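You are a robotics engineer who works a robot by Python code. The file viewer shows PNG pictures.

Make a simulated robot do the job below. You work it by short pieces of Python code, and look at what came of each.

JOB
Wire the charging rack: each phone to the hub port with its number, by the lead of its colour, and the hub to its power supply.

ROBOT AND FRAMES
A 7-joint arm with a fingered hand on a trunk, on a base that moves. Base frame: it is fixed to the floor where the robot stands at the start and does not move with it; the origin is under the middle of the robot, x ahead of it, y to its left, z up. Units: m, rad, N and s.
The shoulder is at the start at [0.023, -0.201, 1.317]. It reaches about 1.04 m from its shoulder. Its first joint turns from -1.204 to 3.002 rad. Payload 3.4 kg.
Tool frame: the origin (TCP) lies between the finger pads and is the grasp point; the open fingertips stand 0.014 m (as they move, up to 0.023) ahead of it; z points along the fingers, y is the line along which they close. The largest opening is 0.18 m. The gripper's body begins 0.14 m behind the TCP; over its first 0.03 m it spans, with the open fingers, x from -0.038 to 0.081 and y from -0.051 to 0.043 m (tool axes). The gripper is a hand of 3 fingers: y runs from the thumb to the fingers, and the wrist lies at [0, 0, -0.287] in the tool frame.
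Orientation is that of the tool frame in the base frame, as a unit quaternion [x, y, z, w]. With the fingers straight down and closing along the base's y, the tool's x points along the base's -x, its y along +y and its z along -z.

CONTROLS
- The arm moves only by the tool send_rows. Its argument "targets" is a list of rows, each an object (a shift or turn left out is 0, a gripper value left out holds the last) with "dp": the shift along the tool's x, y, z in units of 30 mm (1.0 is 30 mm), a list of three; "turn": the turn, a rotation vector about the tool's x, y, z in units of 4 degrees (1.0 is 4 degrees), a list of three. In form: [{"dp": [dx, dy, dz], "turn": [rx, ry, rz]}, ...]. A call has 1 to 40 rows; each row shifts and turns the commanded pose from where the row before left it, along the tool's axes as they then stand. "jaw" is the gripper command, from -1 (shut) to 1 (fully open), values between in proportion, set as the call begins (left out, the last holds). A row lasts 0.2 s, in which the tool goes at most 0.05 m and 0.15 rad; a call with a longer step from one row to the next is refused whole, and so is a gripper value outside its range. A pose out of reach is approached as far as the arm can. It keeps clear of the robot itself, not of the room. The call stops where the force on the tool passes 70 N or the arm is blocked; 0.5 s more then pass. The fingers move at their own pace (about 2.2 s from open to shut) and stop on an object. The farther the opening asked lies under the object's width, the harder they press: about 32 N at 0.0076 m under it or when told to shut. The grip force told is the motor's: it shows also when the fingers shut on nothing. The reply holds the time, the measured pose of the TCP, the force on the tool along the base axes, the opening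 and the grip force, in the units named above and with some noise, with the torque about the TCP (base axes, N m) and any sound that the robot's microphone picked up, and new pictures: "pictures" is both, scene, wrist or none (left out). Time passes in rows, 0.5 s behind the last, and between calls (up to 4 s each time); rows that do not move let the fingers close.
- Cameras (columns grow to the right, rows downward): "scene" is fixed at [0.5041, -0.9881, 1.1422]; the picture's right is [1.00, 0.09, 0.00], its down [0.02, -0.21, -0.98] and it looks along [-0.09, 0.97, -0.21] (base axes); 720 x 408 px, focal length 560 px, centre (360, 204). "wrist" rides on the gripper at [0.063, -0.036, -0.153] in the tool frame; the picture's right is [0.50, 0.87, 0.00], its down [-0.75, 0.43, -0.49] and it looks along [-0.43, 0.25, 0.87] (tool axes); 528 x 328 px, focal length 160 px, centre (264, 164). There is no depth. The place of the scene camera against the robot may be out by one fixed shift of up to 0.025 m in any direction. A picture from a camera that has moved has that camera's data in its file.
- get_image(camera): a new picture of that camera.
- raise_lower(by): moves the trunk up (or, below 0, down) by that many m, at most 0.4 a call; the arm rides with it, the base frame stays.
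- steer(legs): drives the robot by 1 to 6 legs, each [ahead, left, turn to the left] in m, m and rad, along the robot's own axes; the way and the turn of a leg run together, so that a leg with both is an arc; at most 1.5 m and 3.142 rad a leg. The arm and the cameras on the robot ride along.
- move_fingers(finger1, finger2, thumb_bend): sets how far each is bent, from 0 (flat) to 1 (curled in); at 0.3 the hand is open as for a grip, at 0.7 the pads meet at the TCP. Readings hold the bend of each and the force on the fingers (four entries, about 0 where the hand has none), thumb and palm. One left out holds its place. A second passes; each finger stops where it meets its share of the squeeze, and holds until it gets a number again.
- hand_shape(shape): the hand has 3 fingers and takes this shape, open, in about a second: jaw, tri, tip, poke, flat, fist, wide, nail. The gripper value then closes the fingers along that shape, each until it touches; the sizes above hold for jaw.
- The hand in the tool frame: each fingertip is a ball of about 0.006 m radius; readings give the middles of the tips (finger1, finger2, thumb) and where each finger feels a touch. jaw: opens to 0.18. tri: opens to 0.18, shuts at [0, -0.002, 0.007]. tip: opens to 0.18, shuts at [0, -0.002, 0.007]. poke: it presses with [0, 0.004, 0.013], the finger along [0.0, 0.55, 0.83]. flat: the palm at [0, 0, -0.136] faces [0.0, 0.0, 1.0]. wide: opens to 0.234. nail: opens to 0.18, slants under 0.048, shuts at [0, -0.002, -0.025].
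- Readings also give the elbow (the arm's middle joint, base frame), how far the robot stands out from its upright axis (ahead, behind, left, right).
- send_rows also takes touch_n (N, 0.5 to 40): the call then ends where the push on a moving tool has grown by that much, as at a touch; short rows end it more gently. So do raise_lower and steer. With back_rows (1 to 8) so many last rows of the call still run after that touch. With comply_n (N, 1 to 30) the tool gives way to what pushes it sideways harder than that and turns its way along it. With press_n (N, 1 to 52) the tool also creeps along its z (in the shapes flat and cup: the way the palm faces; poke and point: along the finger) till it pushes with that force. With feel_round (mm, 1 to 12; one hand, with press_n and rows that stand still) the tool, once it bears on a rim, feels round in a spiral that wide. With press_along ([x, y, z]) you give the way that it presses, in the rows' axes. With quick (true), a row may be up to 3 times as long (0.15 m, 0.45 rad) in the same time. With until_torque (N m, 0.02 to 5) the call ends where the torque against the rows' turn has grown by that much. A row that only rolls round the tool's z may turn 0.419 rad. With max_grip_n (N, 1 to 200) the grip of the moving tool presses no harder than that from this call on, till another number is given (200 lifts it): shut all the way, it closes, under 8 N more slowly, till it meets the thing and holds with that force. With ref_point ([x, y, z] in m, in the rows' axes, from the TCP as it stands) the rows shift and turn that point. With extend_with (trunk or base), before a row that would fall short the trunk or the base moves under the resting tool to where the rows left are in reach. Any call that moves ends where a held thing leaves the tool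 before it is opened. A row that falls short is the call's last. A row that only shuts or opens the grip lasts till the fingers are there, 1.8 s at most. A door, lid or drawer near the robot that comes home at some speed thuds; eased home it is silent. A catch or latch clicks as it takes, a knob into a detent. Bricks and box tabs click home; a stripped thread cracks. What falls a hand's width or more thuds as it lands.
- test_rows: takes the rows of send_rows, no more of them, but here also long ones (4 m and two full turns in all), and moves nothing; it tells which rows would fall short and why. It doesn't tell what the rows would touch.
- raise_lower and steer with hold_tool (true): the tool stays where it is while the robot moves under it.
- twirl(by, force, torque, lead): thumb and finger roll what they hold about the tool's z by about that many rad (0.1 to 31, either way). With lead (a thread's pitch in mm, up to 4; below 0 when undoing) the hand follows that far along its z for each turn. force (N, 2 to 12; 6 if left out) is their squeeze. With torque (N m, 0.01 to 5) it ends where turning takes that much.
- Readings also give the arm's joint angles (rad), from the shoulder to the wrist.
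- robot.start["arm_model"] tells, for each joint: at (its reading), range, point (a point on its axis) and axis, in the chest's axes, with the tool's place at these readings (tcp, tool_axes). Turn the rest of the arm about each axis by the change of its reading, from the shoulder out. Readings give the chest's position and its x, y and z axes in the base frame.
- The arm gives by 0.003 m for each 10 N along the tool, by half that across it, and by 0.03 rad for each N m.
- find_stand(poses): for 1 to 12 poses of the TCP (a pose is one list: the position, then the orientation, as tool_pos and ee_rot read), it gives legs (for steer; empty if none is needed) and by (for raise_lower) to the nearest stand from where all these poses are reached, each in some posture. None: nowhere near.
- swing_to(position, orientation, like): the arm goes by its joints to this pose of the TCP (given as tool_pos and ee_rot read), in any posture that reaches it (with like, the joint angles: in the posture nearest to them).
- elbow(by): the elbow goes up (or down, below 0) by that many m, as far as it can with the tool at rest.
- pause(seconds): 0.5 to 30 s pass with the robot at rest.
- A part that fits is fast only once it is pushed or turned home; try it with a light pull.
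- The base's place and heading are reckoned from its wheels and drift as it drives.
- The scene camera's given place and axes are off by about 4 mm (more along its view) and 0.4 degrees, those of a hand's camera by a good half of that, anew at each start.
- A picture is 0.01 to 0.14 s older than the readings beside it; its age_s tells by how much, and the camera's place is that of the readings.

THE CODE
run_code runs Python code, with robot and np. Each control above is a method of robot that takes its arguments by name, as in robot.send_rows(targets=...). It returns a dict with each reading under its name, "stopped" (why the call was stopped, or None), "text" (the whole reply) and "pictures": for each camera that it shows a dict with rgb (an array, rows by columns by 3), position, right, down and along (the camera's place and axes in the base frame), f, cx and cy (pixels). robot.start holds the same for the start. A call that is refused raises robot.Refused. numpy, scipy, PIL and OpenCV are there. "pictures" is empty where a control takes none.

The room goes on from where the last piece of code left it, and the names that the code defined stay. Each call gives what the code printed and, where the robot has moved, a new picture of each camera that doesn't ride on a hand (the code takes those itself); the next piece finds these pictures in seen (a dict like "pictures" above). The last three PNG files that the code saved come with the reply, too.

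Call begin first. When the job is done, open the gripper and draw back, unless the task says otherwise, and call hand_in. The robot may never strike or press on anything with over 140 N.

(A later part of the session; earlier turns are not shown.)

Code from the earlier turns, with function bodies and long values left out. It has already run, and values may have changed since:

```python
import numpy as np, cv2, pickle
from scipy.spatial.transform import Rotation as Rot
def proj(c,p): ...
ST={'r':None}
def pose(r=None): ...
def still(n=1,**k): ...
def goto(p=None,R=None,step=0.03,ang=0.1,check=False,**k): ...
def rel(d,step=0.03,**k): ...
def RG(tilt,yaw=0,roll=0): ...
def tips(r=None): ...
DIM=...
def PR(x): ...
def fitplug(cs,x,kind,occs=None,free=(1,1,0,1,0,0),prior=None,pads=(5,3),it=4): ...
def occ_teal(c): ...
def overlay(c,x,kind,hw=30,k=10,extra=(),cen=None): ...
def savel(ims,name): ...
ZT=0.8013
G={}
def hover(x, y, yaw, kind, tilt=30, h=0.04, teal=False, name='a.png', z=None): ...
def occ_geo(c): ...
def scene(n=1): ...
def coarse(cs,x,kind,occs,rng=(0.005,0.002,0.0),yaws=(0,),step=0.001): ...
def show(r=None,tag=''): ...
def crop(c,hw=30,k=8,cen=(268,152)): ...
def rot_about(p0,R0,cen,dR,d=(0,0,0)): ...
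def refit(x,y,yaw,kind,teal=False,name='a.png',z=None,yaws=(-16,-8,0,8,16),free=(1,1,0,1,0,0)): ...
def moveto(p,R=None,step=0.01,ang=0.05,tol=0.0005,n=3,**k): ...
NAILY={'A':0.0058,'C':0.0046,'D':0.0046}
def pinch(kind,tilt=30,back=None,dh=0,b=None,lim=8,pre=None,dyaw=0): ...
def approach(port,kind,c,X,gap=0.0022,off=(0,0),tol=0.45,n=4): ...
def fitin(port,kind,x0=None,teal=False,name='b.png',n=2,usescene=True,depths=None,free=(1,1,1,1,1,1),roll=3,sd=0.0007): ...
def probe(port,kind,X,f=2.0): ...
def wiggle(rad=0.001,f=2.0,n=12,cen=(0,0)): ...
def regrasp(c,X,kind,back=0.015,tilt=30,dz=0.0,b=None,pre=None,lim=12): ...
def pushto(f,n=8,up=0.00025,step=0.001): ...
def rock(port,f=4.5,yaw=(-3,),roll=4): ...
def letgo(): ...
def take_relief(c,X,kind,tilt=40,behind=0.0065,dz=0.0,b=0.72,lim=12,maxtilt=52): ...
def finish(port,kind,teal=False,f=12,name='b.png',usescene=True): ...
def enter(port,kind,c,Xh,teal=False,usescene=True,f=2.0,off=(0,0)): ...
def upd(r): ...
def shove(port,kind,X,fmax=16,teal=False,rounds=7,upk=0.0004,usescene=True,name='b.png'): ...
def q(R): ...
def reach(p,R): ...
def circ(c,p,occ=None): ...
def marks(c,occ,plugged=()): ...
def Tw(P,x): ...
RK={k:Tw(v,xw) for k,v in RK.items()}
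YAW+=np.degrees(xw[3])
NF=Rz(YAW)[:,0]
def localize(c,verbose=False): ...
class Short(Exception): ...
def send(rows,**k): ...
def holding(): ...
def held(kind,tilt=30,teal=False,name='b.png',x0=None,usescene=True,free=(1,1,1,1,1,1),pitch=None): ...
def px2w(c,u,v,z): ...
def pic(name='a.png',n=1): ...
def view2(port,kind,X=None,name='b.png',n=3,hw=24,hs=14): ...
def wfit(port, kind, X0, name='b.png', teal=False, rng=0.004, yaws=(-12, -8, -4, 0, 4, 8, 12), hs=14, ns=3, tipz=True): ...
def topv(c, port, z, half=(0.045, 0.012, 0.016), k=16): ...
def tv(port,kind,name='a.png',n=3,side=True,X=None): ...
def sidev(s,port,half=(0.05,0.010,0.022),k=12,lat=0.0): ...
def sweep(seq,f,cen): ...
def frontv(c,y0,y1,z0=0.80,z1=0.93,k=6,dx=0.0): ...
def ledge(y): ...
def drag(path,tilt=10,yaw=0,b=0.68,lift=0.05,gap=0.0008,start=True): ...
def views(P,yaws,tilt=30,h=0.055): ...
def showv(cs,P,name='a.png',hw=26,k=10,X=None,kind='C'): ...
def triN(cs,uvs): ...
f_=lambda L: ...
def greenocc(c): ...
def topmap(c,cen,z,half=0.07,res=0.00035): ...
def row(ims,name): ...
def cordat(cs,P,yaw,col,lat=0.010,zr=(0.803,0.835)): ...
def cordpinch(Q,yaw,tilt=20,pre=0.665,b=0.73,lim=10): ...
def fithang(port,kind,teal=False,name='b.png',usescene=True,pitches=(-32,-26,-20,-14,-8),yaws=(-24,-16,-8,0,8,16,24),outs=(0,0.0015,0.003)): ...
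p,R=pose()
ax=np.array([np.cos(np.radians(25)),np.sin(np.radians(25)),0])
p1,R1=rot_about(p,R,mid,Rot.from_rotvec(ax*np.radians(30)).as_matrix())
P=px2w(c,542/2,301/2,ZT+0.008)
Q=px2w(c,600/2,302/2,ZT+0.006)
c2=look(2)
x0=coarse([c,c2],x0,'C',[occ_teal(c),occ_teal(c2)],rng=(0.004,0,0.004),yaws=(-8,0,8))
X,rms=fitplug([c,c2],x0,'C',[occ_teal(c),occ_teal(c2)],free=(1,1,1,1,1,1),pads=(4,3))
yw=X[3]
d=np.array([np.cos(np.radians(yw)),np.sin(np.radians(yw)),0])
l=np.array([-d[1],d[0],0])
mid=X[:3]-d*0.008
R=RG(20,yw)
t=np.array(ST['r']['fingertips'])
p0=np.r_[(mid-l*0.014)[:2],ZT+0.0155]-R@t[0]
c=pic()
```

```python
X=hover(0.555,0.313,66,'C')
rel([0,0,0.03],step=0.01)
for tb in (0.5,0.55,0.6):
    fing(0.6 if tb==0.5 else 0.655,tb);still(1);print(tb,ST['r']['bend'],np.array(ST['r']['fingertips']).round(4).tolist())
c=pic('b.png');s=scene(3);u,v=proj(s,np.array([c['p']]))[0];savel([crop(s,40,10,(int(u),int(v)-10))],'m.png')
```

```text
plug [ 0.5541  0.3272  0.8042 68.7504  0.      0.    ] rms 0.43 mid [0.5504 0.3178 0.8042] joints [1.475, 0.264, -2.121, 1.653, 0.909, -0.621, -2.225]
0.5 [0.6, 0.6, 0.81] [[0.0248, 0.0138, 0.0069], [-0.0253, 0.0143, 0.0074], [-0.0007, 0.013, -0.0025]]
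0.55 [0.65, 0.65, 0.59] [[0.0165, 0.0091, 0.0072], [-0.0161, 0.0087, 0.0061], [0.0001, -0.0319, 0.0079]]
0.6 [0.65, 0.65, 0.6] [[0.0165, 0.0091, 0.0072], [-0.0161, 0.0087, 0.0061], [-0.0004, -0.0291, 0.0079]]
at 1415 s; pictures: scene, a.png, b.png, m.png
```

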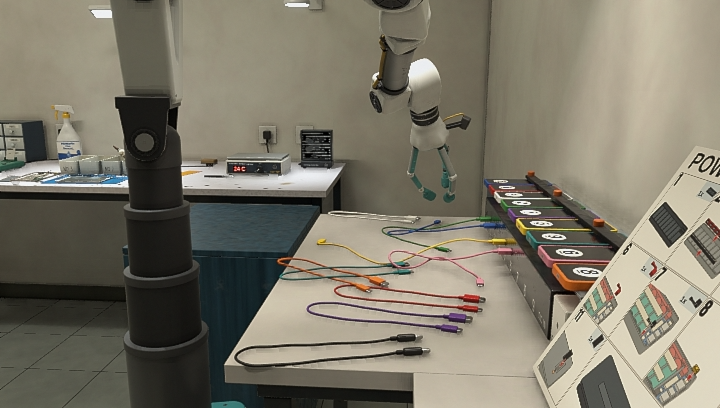

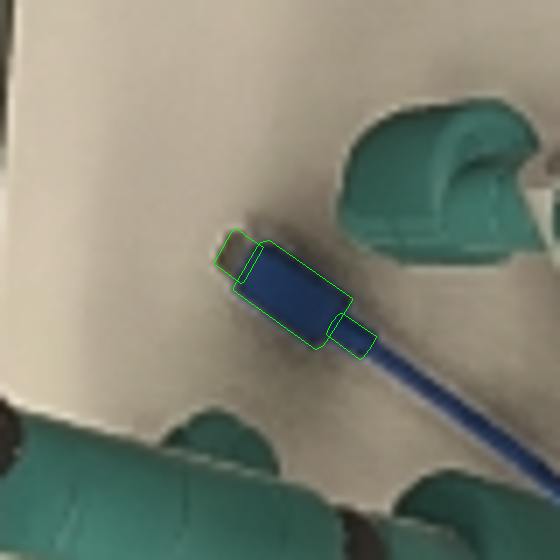

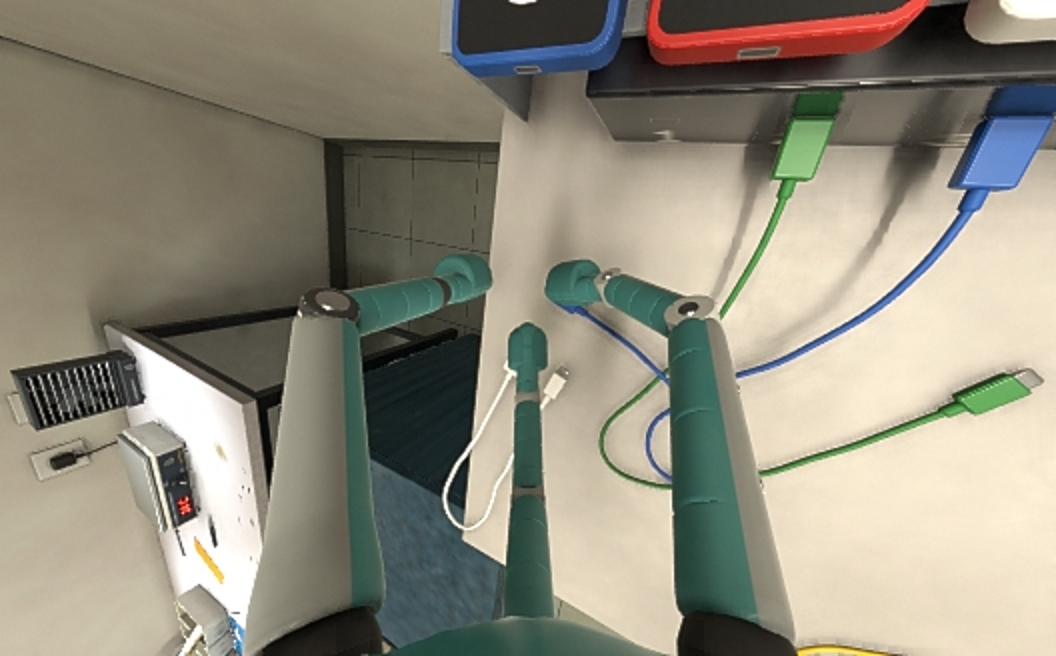

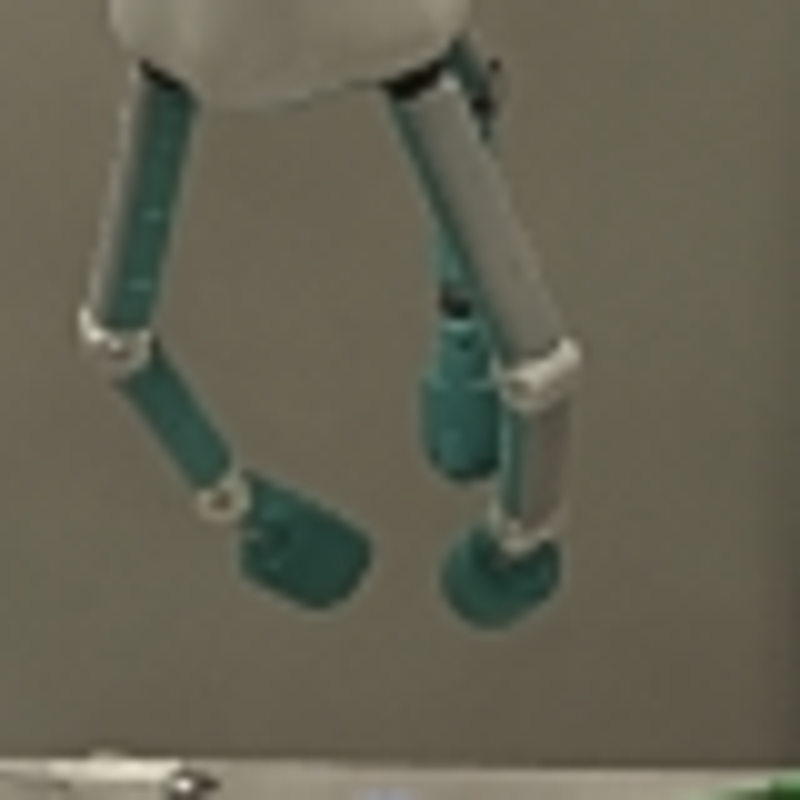

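```python
def lever(X,kind='C',tilt=5,ahead=0.006,behind=0.006,pre=0.655,f=2.0,lim=12):
    yw=X[3];R=RG(tilt,yw);d=PR([0,0,0,yw,0,0])[:,0];L=DIM[kind]['L']
    ty=0.004-(ahead+L*np.cos(0.24)+behind);tb=0.6+(ty+0.0291)/0.225
    fing(pre,tb);still(1);t=np.array(ST['r']['fingertips'])[2];t[0]=0;t[1]=ty;t[2]=0.0078
    T=X[:3]+d*ahead;T[2]=ZT+0.0165;p1=T-R@t
    goto(p1+[0,0,0.015],R,step=0.012,ang=0.07,max_grip_n=lim);c=moveto(p1,R,step=0.004,tol=0.0006,n=2,touch_n=2.5);G['lv']=(X,tb);return c
def show3_():
    r=ST['r'];T=tips();print('F',r.get('mean force',r['force']),'ff',r['finger forces'][:5],'h',((T[:,2]-ZT)*1000).round(1),'thumb',(T[2]*1000).round(1),'tch',((touchw3()-T)*1000).round(1).tolist())
def touchw3():
    p,R=pose();out=[]
    for t in ST['r']['touch']:
        try: out.append(p+R@np.array(t,float))
        except Exception: out.append(np.full(3,np.nan))
    return np.array(out)
c=lever(X);wait();show3_();c0=look(2)
rel([0,0,-0.009],step=0.0007,touch_n=1.5);wait();show3_()
c=look(2);savel([overlay(c0,X,'C',hw=36,k=8),overlay(c,X,'C',hw=36,k=8)],'a.png')
```

```text
Traceback (most recent call last):
  File "code159", line 15, in <module>
    c=lever(X);wait();show3_();c0=look(2)
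                      ~~~~~~^^
  File "code159", line 8, in show3_
    r=ST['r'];T=tips();print('F',r.get('mean force',r['force']),'ff',r['finger forces'][:5],'h',((T[:,2]-ZT)*1000).round(1),'thumb',(T[2]*1000).round(1),'tch',((touchw3()-T)*1000).round(1).tolist())
                                                                                                                                                                 ~~~~~~~^^
  File "code159", line 11, in touchw3
    for t in ST['r']['touch']:
             ~~~~~~~^^^^^^^^^
KeyError: 'touch'
at 1421 s; pictures: scene
```

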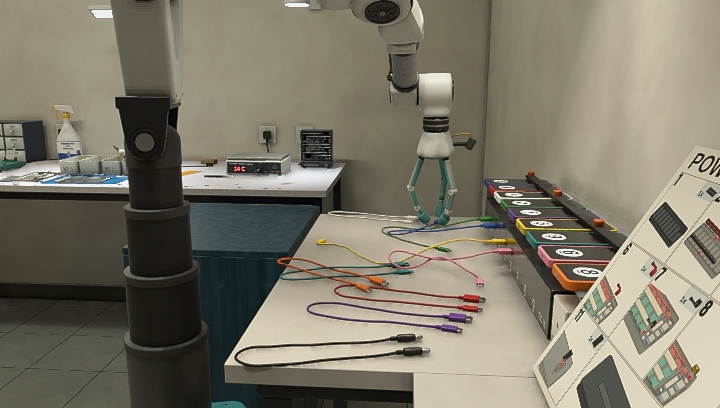

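```python
import re
def touchw3():
    p,R=pose();m=re.search(r'touch: (.*)',ST['r']['text']);out=[np.full(3,np.nan)]*3
    if m:
        L=eval(re.sub(r'(?<=[\[ ])-(?=[,\]])','None',m.group(1)))
        out=[p+R@np.array(t,float) if t is not None else np.full(3,np.nan) for t in L]
    return np.array(out)
wait();show3_();c0=look(2)
rel([0,0,-0.009],step=0.0007,touch_n=1.5);wait();show3_()
c=look(2);savel([overlay(c0,X,'C',hw=36,k=8),overlay(c,X,'C',hw=36,k=8)],'a.png')
```

```text
F [0.11, -0.21, 0.37] ff [0.1, 0.1, 0.0, 0.1, 0.0] h [13.5 14.8 16. ] thumb [556.6 334.7 817.3] tch [[nan, nan, nan], [nan, nan, nan], [nan, nan, nan]]
F [-0.18, -0.17, 0.9] ff [0.7, 0.1, 0.1, 0.1, 0.2] h [6.  7.1 8.3] thumb [555.6 332.7 809.6] tch [[-3.4, -1.6, -8.5], [nan, nan, nan], [nan, nan, nan]]
at 1425 s; pictures: scene, a.png
```

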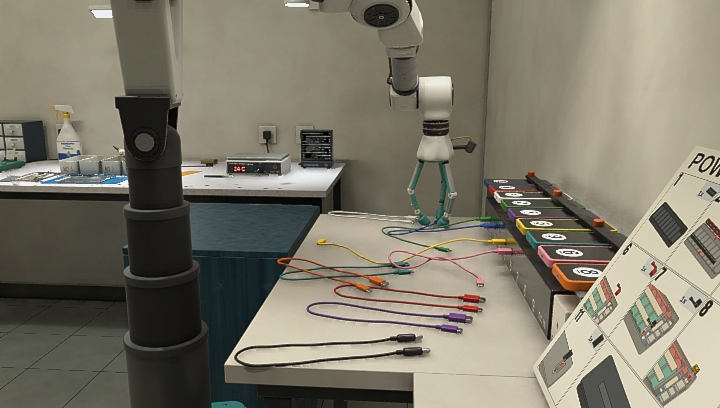

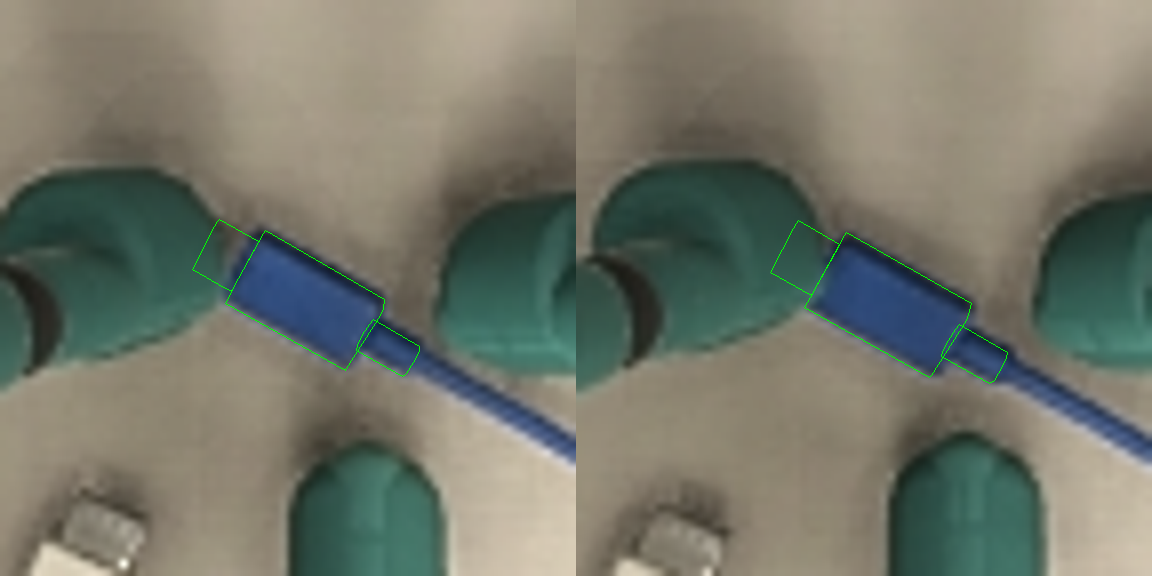

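```python
s=scene(4);c=localize(look(3))
Xt=X.copy();Xt[4]=13
X1,r1=fitplug([c],X,'C',[occ_teal(c)],free=(1,1,0,1,0,0),pads=(4,3));X2,r2=fitplug([c],Xt,'C',[occ_teal(c)],free=(1,1,0,1,0,0),pads=(4,3));print(X1,r1,X2,r2)
savel([overlay(c,X,'C',hw=24,k=12),overlay(c,Xt,'C',hw=24,k=12)],'a.png')
u,v=proj(s,np.array([X[:3]]))[0];savel([crop(s,18,16,(int(u),int(v))),overlay(s,Xt,'C',hw=18,k=16)],'b.png')
```

```text
[ 0.5542  0.327   0.8042 69.2829  0.      0.    ] 0.26230111001613116 [ 0.5541  0.3267  0.8042 74.1468 13.      0.    ] 0.27299388088095405
at 1425 s; pictures: a.png, b.png
```

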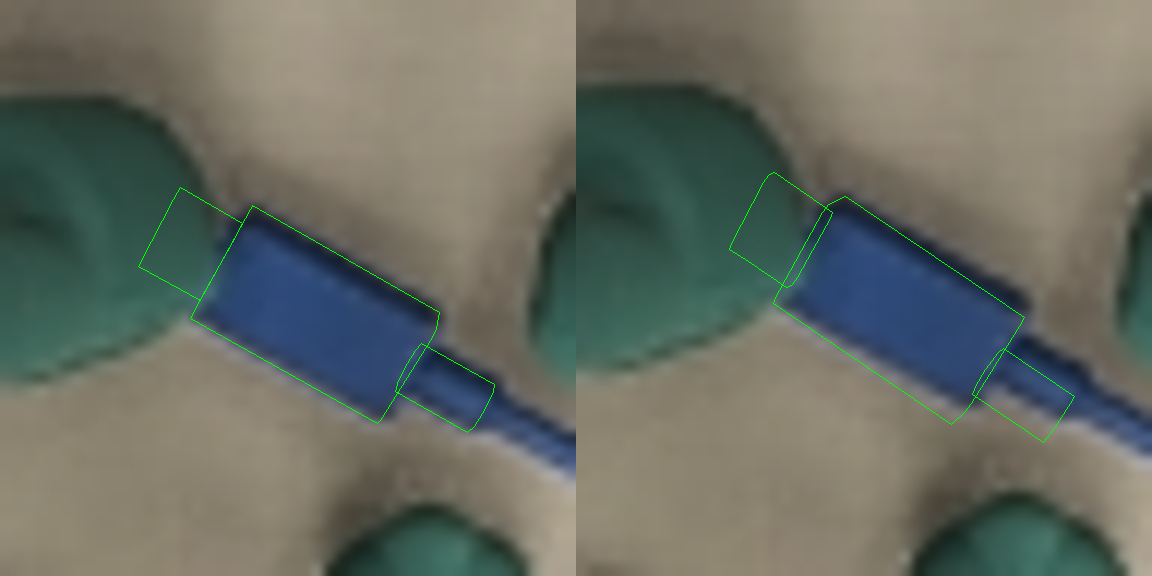

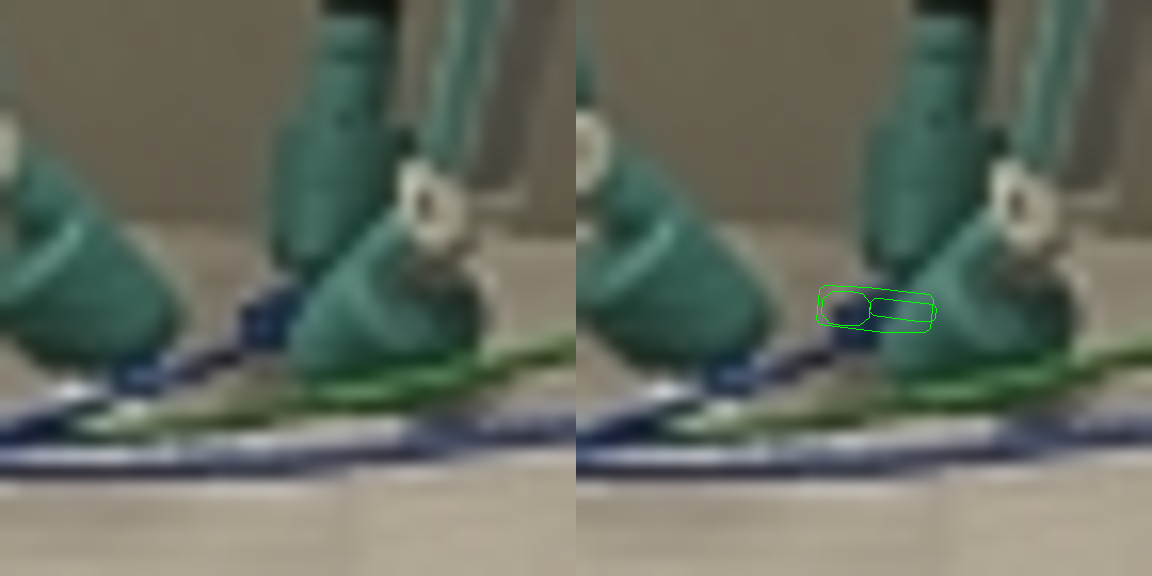

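```python
rel([0,0,0.005],step=0.003)
c=lever(X,tilt=-1,ahead=0.0055);wait();show3_();c0=look(2)
rel([0,0,-0.011],step=0.0007,touch_n=1.5);wait();show3_()
s=scene(4);c=localize(look(3))
savel([overlay(c0,X,'C',hw=24,k=12),overlay(c,X,'C',hw=24,k=12)],'a.png')
u,v=proj(s,np.array([X[:3]]))[0];savel([crop(s,18,16,(int(u),int(v))),overlay(s,Xt,'C',hw=18,k=16)],'b.png')
```

```text
F [-0.05, 0.51, -0.27] ff [0.0, 0.1, 0.1, 0.0, 0.0] h [16.7 17.6 15.1] thumb [556.6 334.6 816.4] tch [[nan, nan, nan], [nan, nan, nan], [nan, nan, nan]]
F [0.28, -0.46, 0.26] ff [0.0, 0.0, 0.0, 0.0, 0.1] h [ 9.4 10.3  8.7] thumb [555.4 333.5 810. ] tch [[nan, nan, nan], [nan, nan, nan], [nan, nan, nan]]
at 1436 s; pictures: scene, a.png, b.png
```

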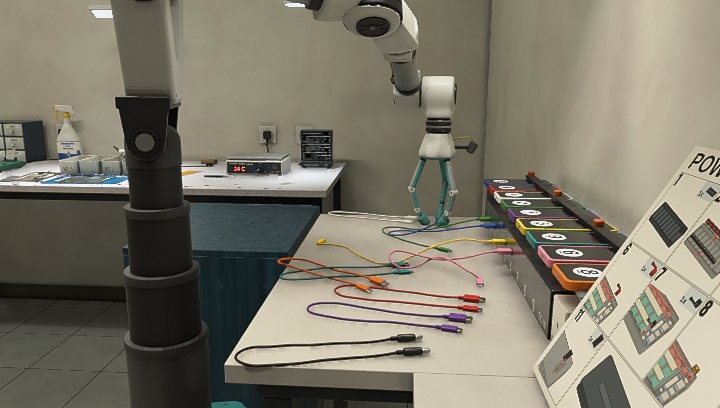

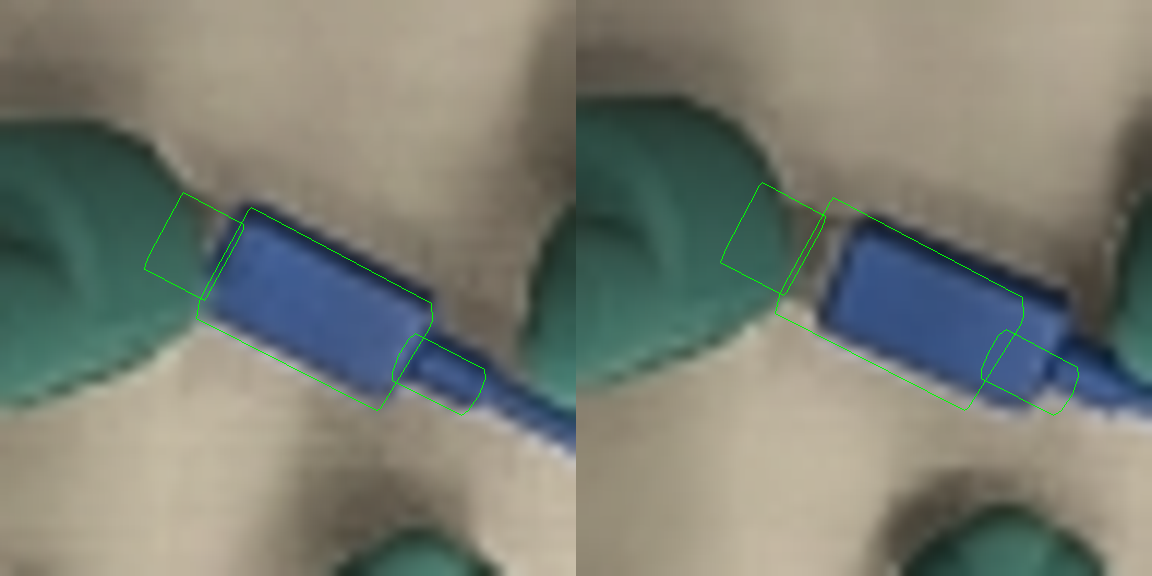

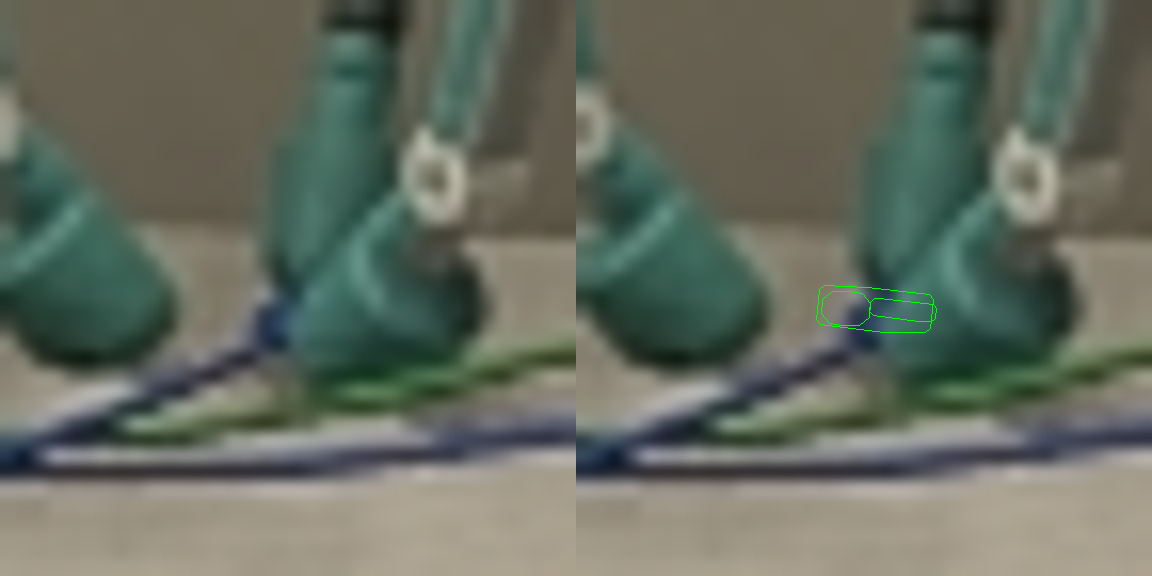

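```python
rel([0,0,0.05],step=0.012);fing(0.55,1.0);still(3);fing(0.6,1.0);still(2);print(ST['r']['bend'])
P=np.array([0.53,0.25,0.81])
cs=views(P,(60,10,-40),h=0.06)
row([topmap(c,P,0.810,half=0.09,res=0.0004) for c in cs],'a.png')
for x,y in ((0.57,0.22),(0.55,0.226),(0.53,0.236),(0.51,0.247)): print('green',cordat(cs,[x,y],-22,'green',zr=(0.803,0.84)))
```

```text
[0.6, 0.6, 1.0]
green [0.5692 0.218  0.823 ]
green [0.549  0.2234 0.8154]
green [0.5277 0.2303 0.8134]
green [0.5077 0.2413 0.8078]
at 1450 s; pictures: scene, a.png
```

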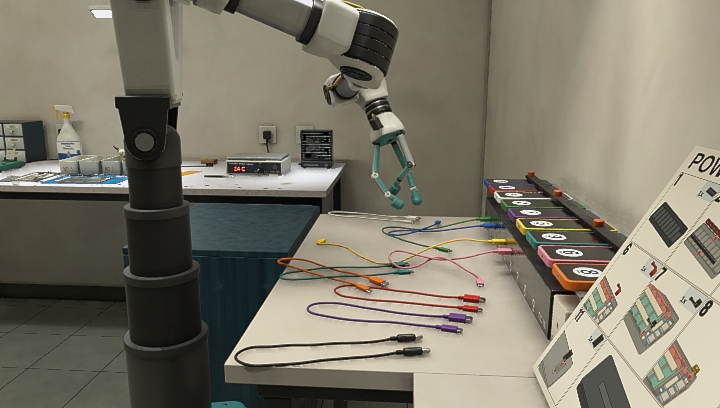

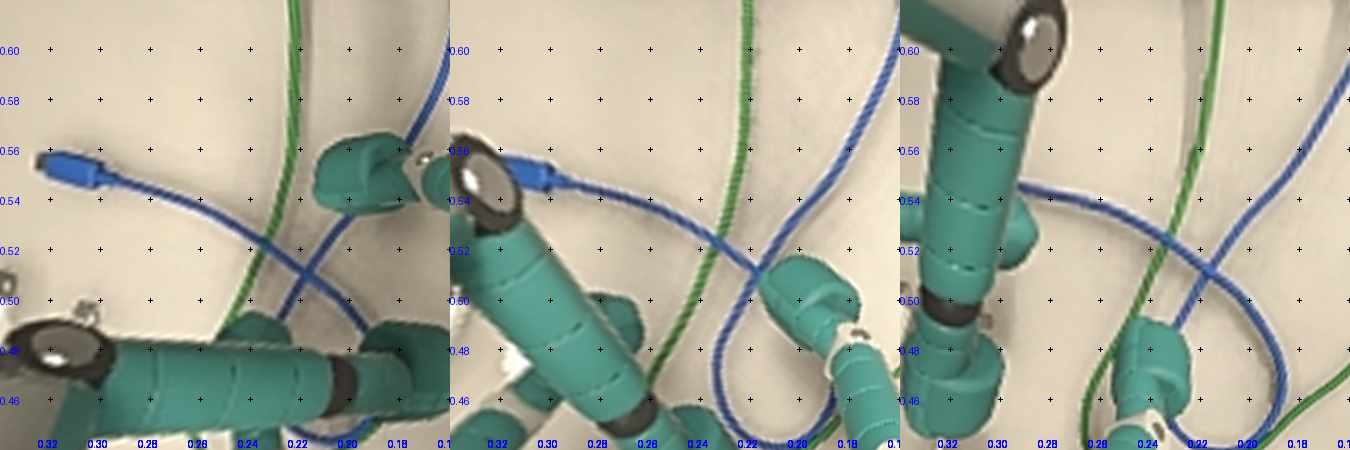

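```python
X=hover(0.553,0.313,77,'C')
pinch('C',lim=6,back=0.011);holding()
rel([0,0,0.02],step=0.005)
R=RG(28,68);pin=np.array([0,NAILY['C'],0.0075])
goto(np.array([0.571,0.255,ZT+0.03])-R@pin,R,step=0.006,ang=0.04);show(wait())
rel([0,0,-0.014],step=0.004);rel([0,0,-0.008],step=0.0015,touch_n=1.2);show(wait())
fing(0.64);rel([0,0,0.03],step=0.008);fing(0.6);still(1)
P=np.array([0.567,0.247,0.81]);cs=views(P,(75,20),h=0.045)
showv(cs,P)
```

```text
plug [ 0.5547  0.3227  0.8042 74.8344  0.      0.    ] rms 0.43 mid [0.552  0.313  0.8042] joints [1.578, 0.22, -2.243, 1.623, 1.119, -0.435, -2.484]
err [0.2 0.6 0.5]
pre F [-0.62, -0.18, 0.59] ff [0.1, 0.1] tips [ 13.2   8.1   6.8 -13.7   8.    7.1] mid 550.1 309.8 h9.6 tch [nan nan nan nan nan nan]  
closed F [0.53, 0.34, 0.71] ff [4.1, 3.8] tips [ 7.8  5.   9.5 -7.8  3.7  7.9] mid 551.5 313.8 h10.3 tch [-1.  1. -5.  1.  1. -7.]  
 F [0.25, -0.19, -0.29] ff [4.1, 3.9] tips [ 8.3  4.4  8.8 -8.3  3.9  9.1] mid 569.1 256.8 h27.9 tch [-2.  0. -7.  2. -1. -6.]  
 F [0.41, 0.04, 0.41] ff [3.9, 3.5] tips [ 8.4  4.5  7.3 -8.9  4.2  8. ] mid 568.7 257.1 h12.2 tch [-1.  2. -8.  3. -1. -8.]  
no marks
crop origin 232 120
crop origin 233 121
at 1479 s; pictures: scene, a.png
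```

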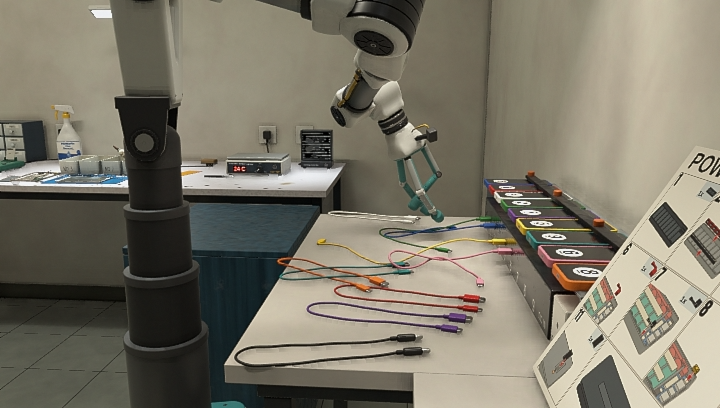

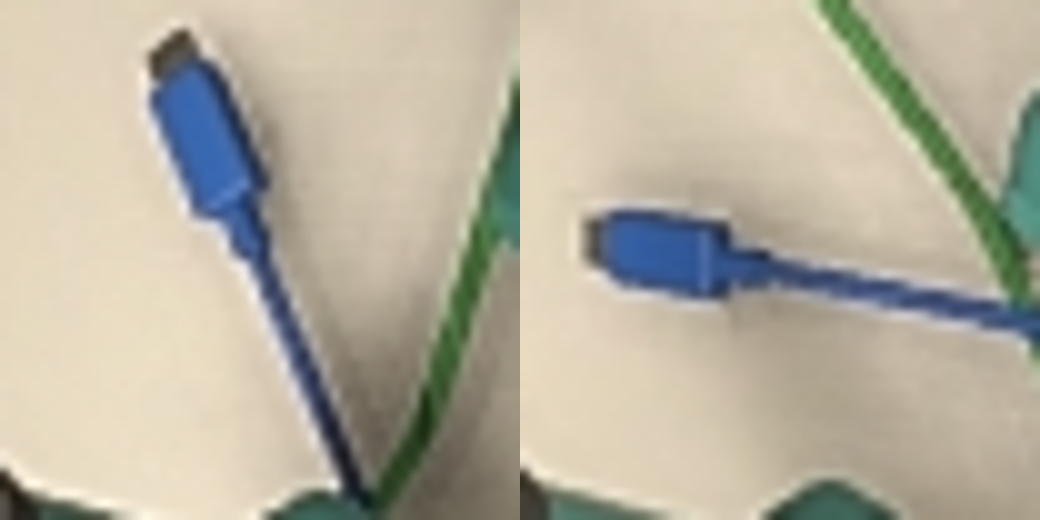

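```python
def fit2(cs,uvf,uvr,kind='C',occ=None,rolls=(0,),name='a.png',teal=False,free=(1,1,1,1,1,1),onT=False):
    Pf,e1=triN(cs,uvf);Pr,e2=triN(cs,uvr);d=(Pf-Pr)/np.linalg.norm(Pf-Pr);print('front',Pf,'neck',Pr,e1,e2)
    yw=np.degrees(np.arctan2(d[1],d[0]));pt=-np.degrees(np.arcsin(d[2]));res=[]
    occs=[(occ_geo(c) if teal else occ_teal(c))|(occ(c) if occ else False) for c in cs]
    for r0 in rolls:
        X,rms=fitplug(cs,np.r_[Pf,yw,pt,r0],kind,occs,free=free,pads=(4,3));res.append((rms,X))
    rms,X=min(res,key=lambda t:t[0]);print('X',X,'rms %.2f'%rms,'neck h',(X[:3]-PR(X)[:,0]*(DIM[kind]['L']+0.006))[2]-ZT)
    showv(cs,X[:3],name,X=X,kind=kind);return X
o1,o2=np.array((232,120))-0.5,np.array((233,121))-0.5
X=fit2(cs,[o1+(18.3,7.8),o2+(8.3,24.8)],[o1+(25.5,25.5),o2+(25.0,26.8)])
```

```text
front [0.5879 0.2726 0.8075] neck [0.5688 0.2501 0.8105] [[-0.6, -0.1], [0.5, -0.4]] [[0.3, 0.1], [-0.3, 0.2]]
X [ 0.5871  0.2717  0.8064 49.2053  5.9785 -5.8501] rms 0.42 neck h 0.007872901939144472
at 1479 s; pictures: a.png
```

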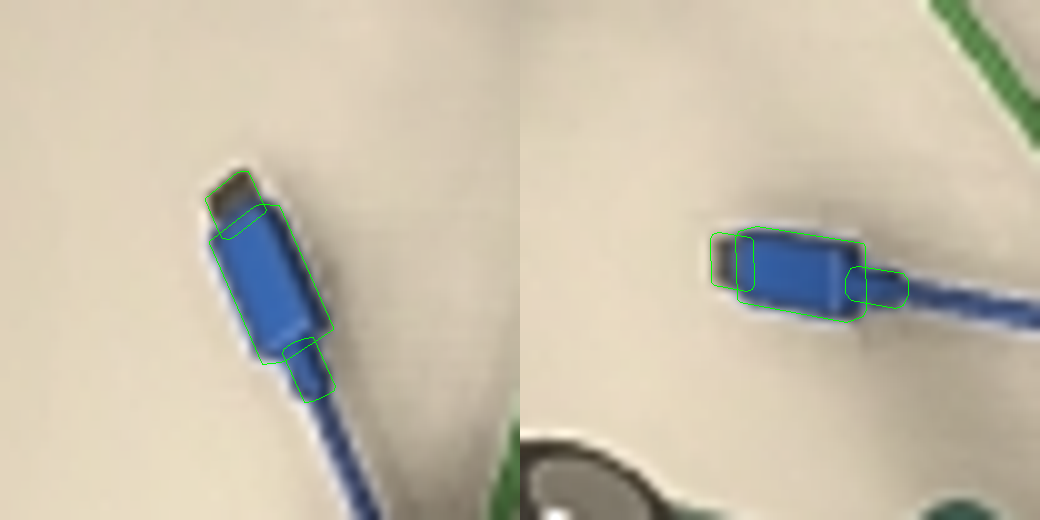

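```python
def neckgrip(X,kind='C',tilt=30,behind=0.0058,pre=0.668,b=0.735,lim=10,dz=0.0):
    R=RG(tilt,X[3]);pin=np.array([0,0.0025,0.0065]);T=X[:3]-PR(X)[:,0]*(DIM[kind]['L']+behind)+[0,0,dz];zt=T[2];T[2]=max(T[2],ZT+0.0135)
    p1=T-R@pin
    goto(p1+[0,0,0.02],R,step=0.012,ang=0.07,max_grip_n=lim);fing(pre)
    c=moveto(p1,R,step=0.004,tol=0.0006,n=2,touch_n=2.5)
    if T[2]>zt+0.0005: rel([0,0,zt-T[2]],step=0.0008,touch_n=1.3)
    show(wait(),'pre');fing(b);show(wait(),'neck')
neckgrip(X,dz=-0.003)
c=look(2);savel([crop(c,30,10)],'a.png')
```

```text
pre F [0.18, 0.3, 0.4] ff [0.0, 0.1] tips [ 14.5   8.9   7.6 -14.6   8.3   7.7] mid 568.0 248.8 h6.1 tch [nan nan nan nan nan nan]  
neck F [0.12, 0.01, 0.02] ff [0.0, 0.0] tips [ 3.2 -0.5  3.7 -3.2 -0.3  3.5] mid 572.1 252.4 h14.0 tch [nan nan nan nan nan nan]
at 1489 s; pictures: scene, a.png
```

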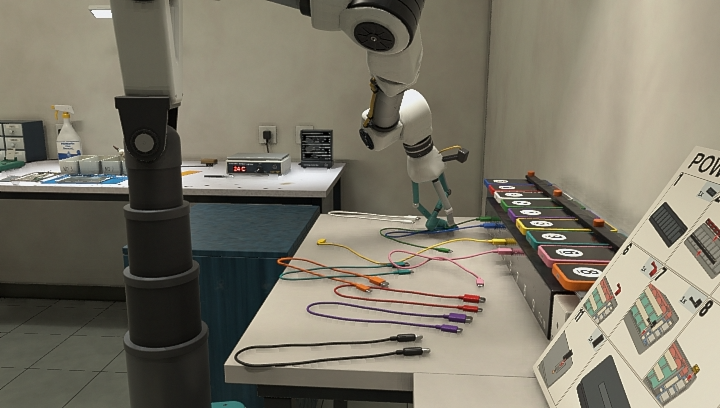

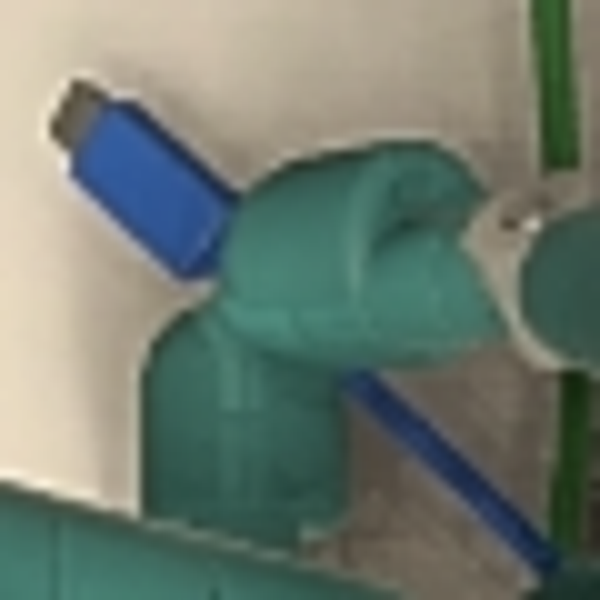

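```python
fing(0.66);rel([0,0,0.03],step=0.01);fing(0.6)
mid=X[:3]-PR(X)[:,0]*0.0101
X=hover(mid[0],mid[1],X[3],'C')
for b in (0.68,0.69,0.695,0.70,0.71,0.72):
    fing(b);still(2);print(b,ST['r']['bend'],(np.array(ST['r']['fingertips'])[:2]*1000).round(1).tolist())
fing(0.6)
```

```text
plug [ 0.5929  0.2772  0.8042 43.165   0.      0.    ] rms 0.37 mid [0.5855 0.2703 0.8042] joints [1.426, 0.356, -2.073, 1.724, 0.737, -0.785, -1.916]
0.68 [0.68, 0.68, 1.0] [[10.2, 5.0, 7.4], [-9.5, 5.8, 6.5]]
0.69 [0.69, 0.69, 1.0] [[8.5, 3.9, 7.1], [-7.6, 5.1, 7.1]]
0.695 [0.69, 0.69, 1.0] [[8.5, 3.9, 7.1], [-7.6, 5.1, 7.1]]
0.7 [0.7, 0.7, 1.0] [[6.2, 2.6, 7.2], [-5.6, 4.1, 6.7]]
0.71 [0.7, 0.7, 1.0] [[4.2, 1.6, 6.2], [-4.5, 2.3, 6.0]]
0.72 [0.71, 0.71, 1.0] [[4.9, 0.8, 6.3], [-5.0, 0.7, 6.4]]
at 1503 s; pictures: scene, a.png
```

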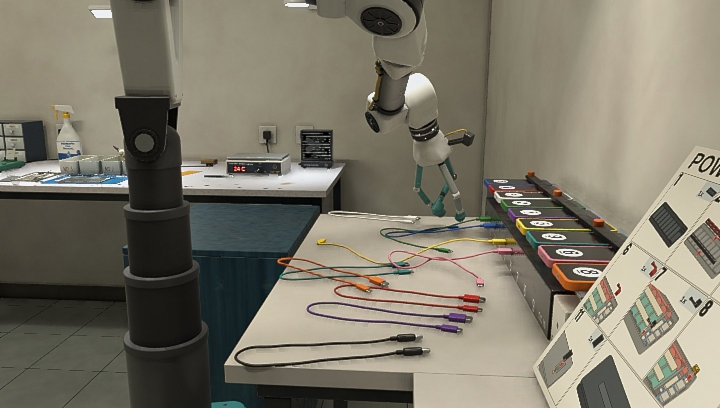

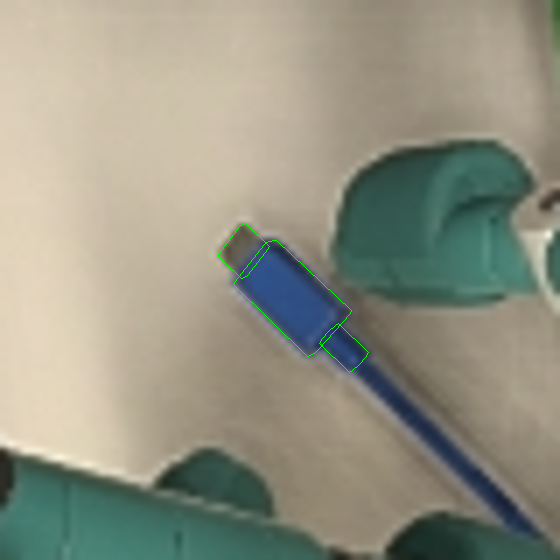

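```python
def fork(X,kind='C',tilt=30,behind=0.0062,pre=0.687,b=0.712,lim=10,load=0.0015,dyaw=0):
    R=RG(tilt,X[3]+dyaw);pin=np.array([0,0.0025,0.0065]);T=X[:3]-PR(X)[:,0]*(DIM[kind]['L']+behind);T[2]=ZT+0.019
    p1=T-R@pin
    goto(p1+[0,0,0.012],R,step=0.012,ang=0.07,max_grip_n=lim);fing(pre);still(2)
    c=moveto(p1,R,step=0.004,tol=0.0005,n=3);G['pre']=c
    rel([0,0,-0.013],step=0.0008,touch_n=1.3);show(wait(),'table')
    rel([0,0,-load],step=0.001);show(wait(),'load');G['c0']=look(1)
    fing(b);show(wait(),'closed');G['c1']=look(1)
still(2);X=refit(0.5855,0.2703,43,'C')
fork(X)
rel([0,0,0.004],step=0.001);show(wait(),'up');rel([0,0,0.012],step=0.003);show(wait(),'up')
c=look(2);savel([crop(G['c0'],28,9),crop(G['c1'],28,9),crop(c,28,9)],'a.png')
s=scene(3);u,v=proj(s,np.array([c['p']]))[0];savel([crop(s,22,16,(int(u),int(v)))],'b.png')
```

```text
plug [ 0.593   0.2773  0.8042 43.5588  0.      0.    ] rms 0.37 mid [0.5857 0.2704 0.8042] joints [1.426, 0.354, -2.073, 1.724, 0.737, -0.785, -1.916]
table F [0.0, 0.12, 2.26] ff [1.8, 0.0] tips [ 9.4  5.7  8.1 -9.6  6.1  7.1] mid 572.9 257.2 h6.3 tch [-2.  2. -7. nan nan nan]  
load F [0.93, 0.55, 4.09] ff [1.1, 2.8] tips [ 8.1  6.6  6.3 -8.4  5.1  6.9] mid 572.2 257.9 h8.4 tch [ 0.  1. -8.  1. -0. -8.]  
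closed F [0.33, 0.37, 1.92] ff [1.9, 1.2] tips [ 5.3  2.8  5.4 -4.8  3.   5.4] mid 571.5 258.4 h6.8 tch [ 1.  5. -5.  6.  2. -3.]  
up F [0.14, 0.09, 0.25] ff [0.9, 0.7] tips [ 4.6  3.8  8.1 -4.8  4.2  7.2] mid 573.1 258.8 h8.9 tch [ 2.  5. -1.  6.  1. -1.]  
up F [-0.25, 0.13, -0.07] ff [0.8, 0.5] tips [ 5.4  3.4  7.9 -4.8  4.2  7.2] mid 573.6 258.2 h22.6 tch [ 0.  5. -2.  5.  2. -2.]
at 1519 s; pictures: scene, a.png, b.png
```

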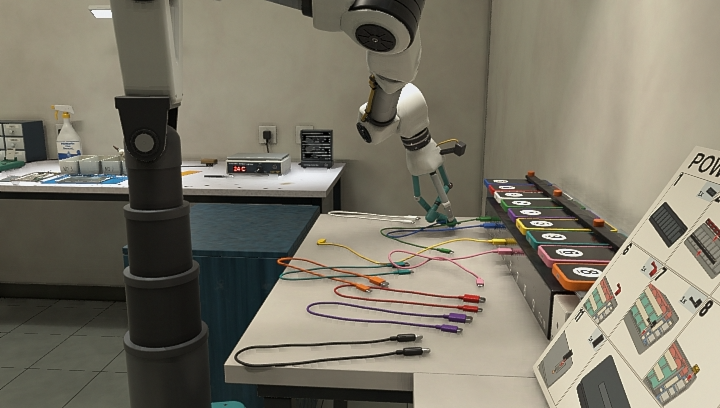

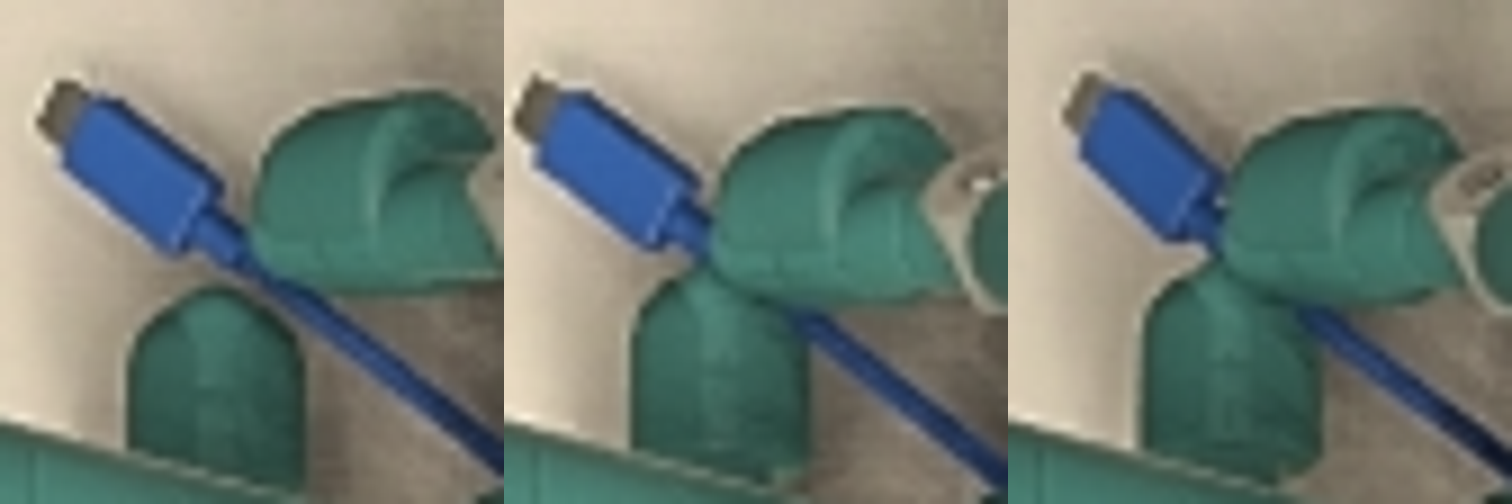

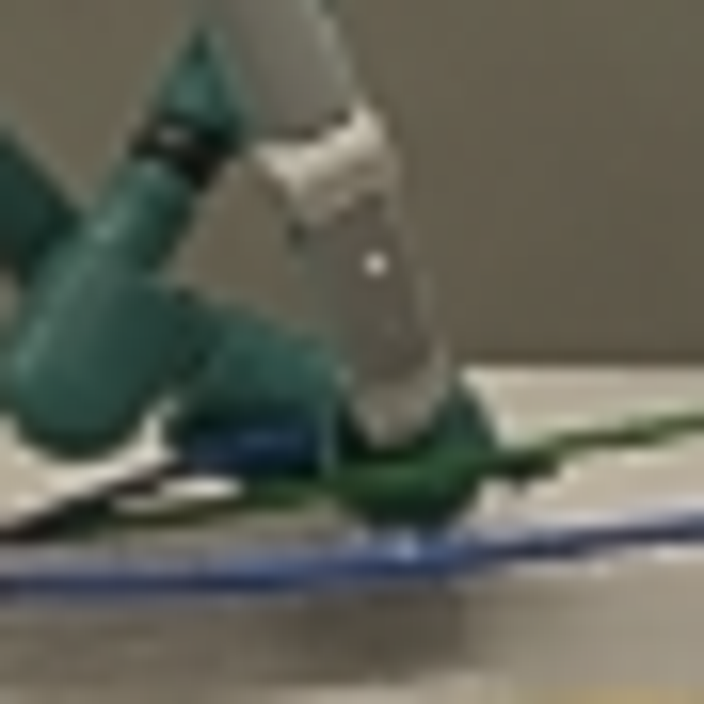

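```python
rel([0,0,-0.011],step=0.003);fing(0.66);rel([0,0,0.03],step=0.01);fing(0.6);still(2)
X=hover(0.5855,0.2703,43,'C')
fork(X,behind=0.0025,b=0.72)
rel([0,0,0.004],step=0.001);show(wait(),'up');rel([0,0,0.016],step=0.003);show(wait(),'up')
c=look(2);savel([crop(G['c0'],28,9),crop(G['c1'],28,9),crop(c,28,9)],'a.png')
s=scene(3);u,v=proj(s,np.array([c['p']]))[0];savel([crop(s,22,16,(int(u),int(v)))],'b.png')
```

```text
plug [ 0.5957  0.2811  0.8042 45.9176  0.      0.    ] rms 0.42 mid [0.5887 0.2738 0.8042] joints [1.405, 0.314, -2.04, 1.695, 0.735, -0.869, -1.824]
table F [-0.27, -0.25, 0.87] ff [0.3, 0.2] tips [ 9.3  5.8  7.3 -9.6  4.9  6.3] mid 577.2 261.6 h7.3 tch [nan nan nan nan nan nan]  
load F [-0.34, 0.04, 2.02] ff [1.4, 1.4] tips [ 9.6  5.9  8.4 -9.1  5.6  6.9] mid 577.3 261.7 h6.3 tch [-1.  3. -7.  3. -0. -8.]  
closed F [0.12, 0.12, 0.56] ff [4.1, 4.4] tips [ 4.3  2.9  6.8 -9.5  3.2  7.1] mid 577.0 265.5 h7.4 tch [-4.  2. -1.  4. -3. -1.]  
up F [-0.23, -0.03, 0.46] ff [4.2, 4.3] tips [ 4.3  2.9  6.8 -9.5  3.2  7.1] mid 577.7 264.7 h10.3 tch [-4.  2. -0.  2. -3. -2.]  
up F [0.26, -0.26, -0.15] ff [4.2, 4.3] tips [ 4.3  2.9  6.8 -9.5  3.2  7.1] mid 576.7 264.1 h26.5 tch [-4.  3. -1.  3. -3. -2.]
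at 1541 s; pictures: scene, a.png, b.png
```

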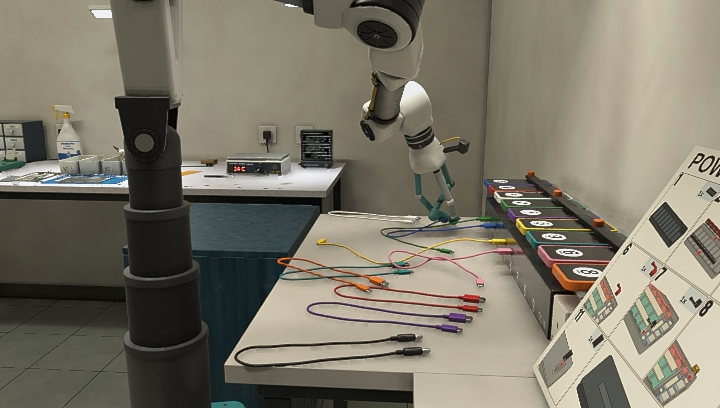

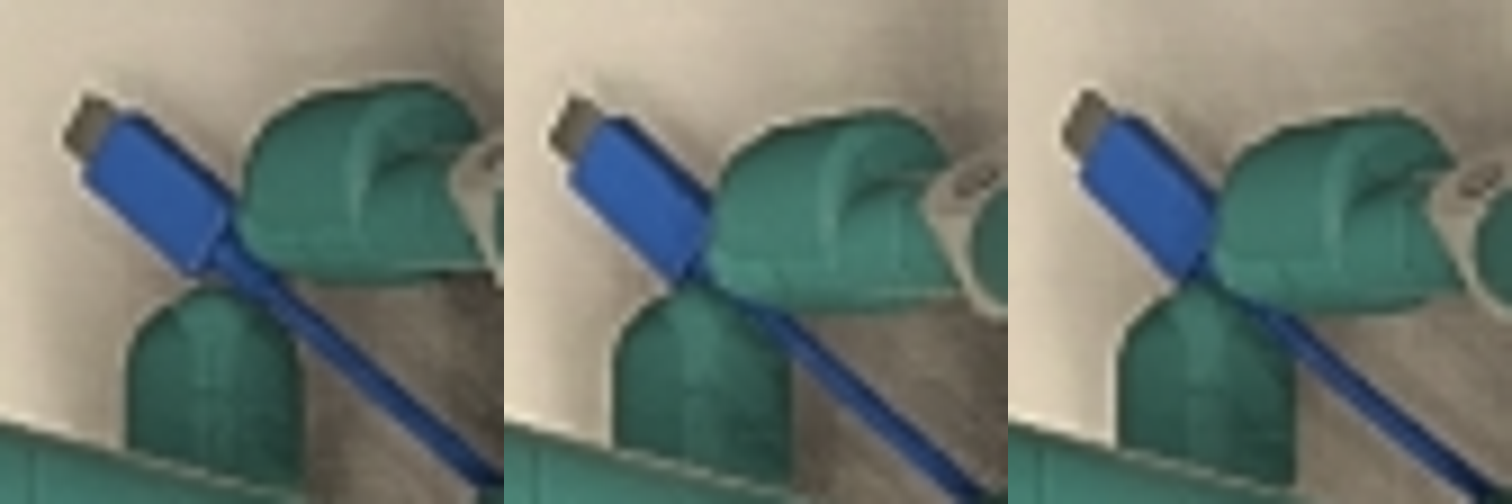

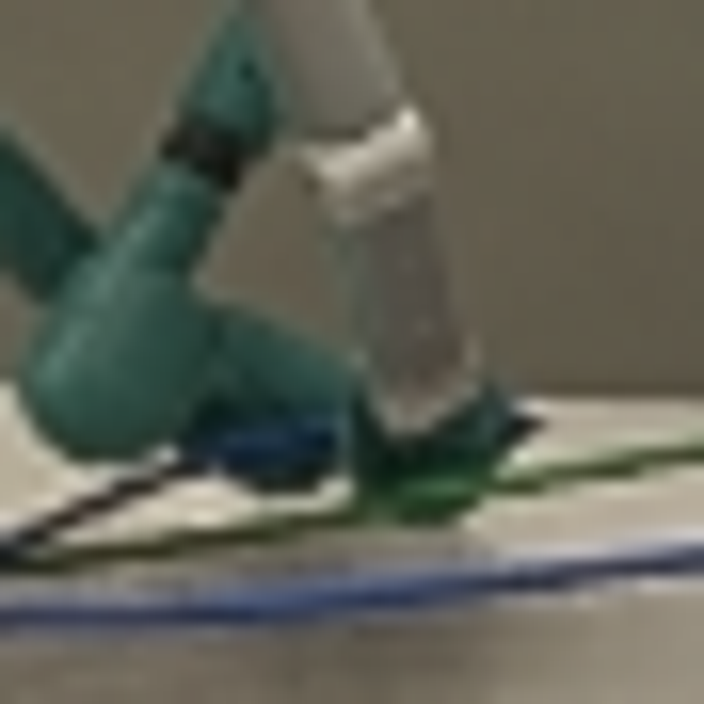

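```python
def pinchpt(): 
    t=np.array(ST['r']['fingertips'])[:2].mean(0);return t
def frontneck(port,kind='C',tilt=30,gap=0.012,step=0.01,yaw=None):
    R=RG(tilt,YAW if yaw is None else yaw);T=RK[port]-NF*(gap+DIM[kind]['l']+DIM[kind]['L']+0.005)+[0,0,0.0012]
    goto(T-R@pinchpt(),R,step=step,ang=0.04);show(wait(),'front')
rel([0,0,0.045],step=0.008)
goto(np.array([0.595,0.30,0.905]),RG(30,15),step=0.008,ang=0.04);show(wait());holding()
frontneck('blue',gap=0.008)
c=tv('blue','C','b.png')
```

```text
F [0.06, 0.35, 0.07] ff [4.1, 4.3] tips [  4.3   2.9   6.8 -10.4   3.1   6.7] mid 593.1 304.9 h97.3 tch [-2.  4. -1.  1. -6. -2.]  
front F [-0.51, -0.17, -0.33] ff [4.1, 4.0] tips [  4.3   2.9   6.8 -10.4   3.1   6.7] mid 620.1 321.8 h98.0 tch [-1.  4. -2. -0. -5. -2.]
at 1548 s; pictures: scene, b.png
```

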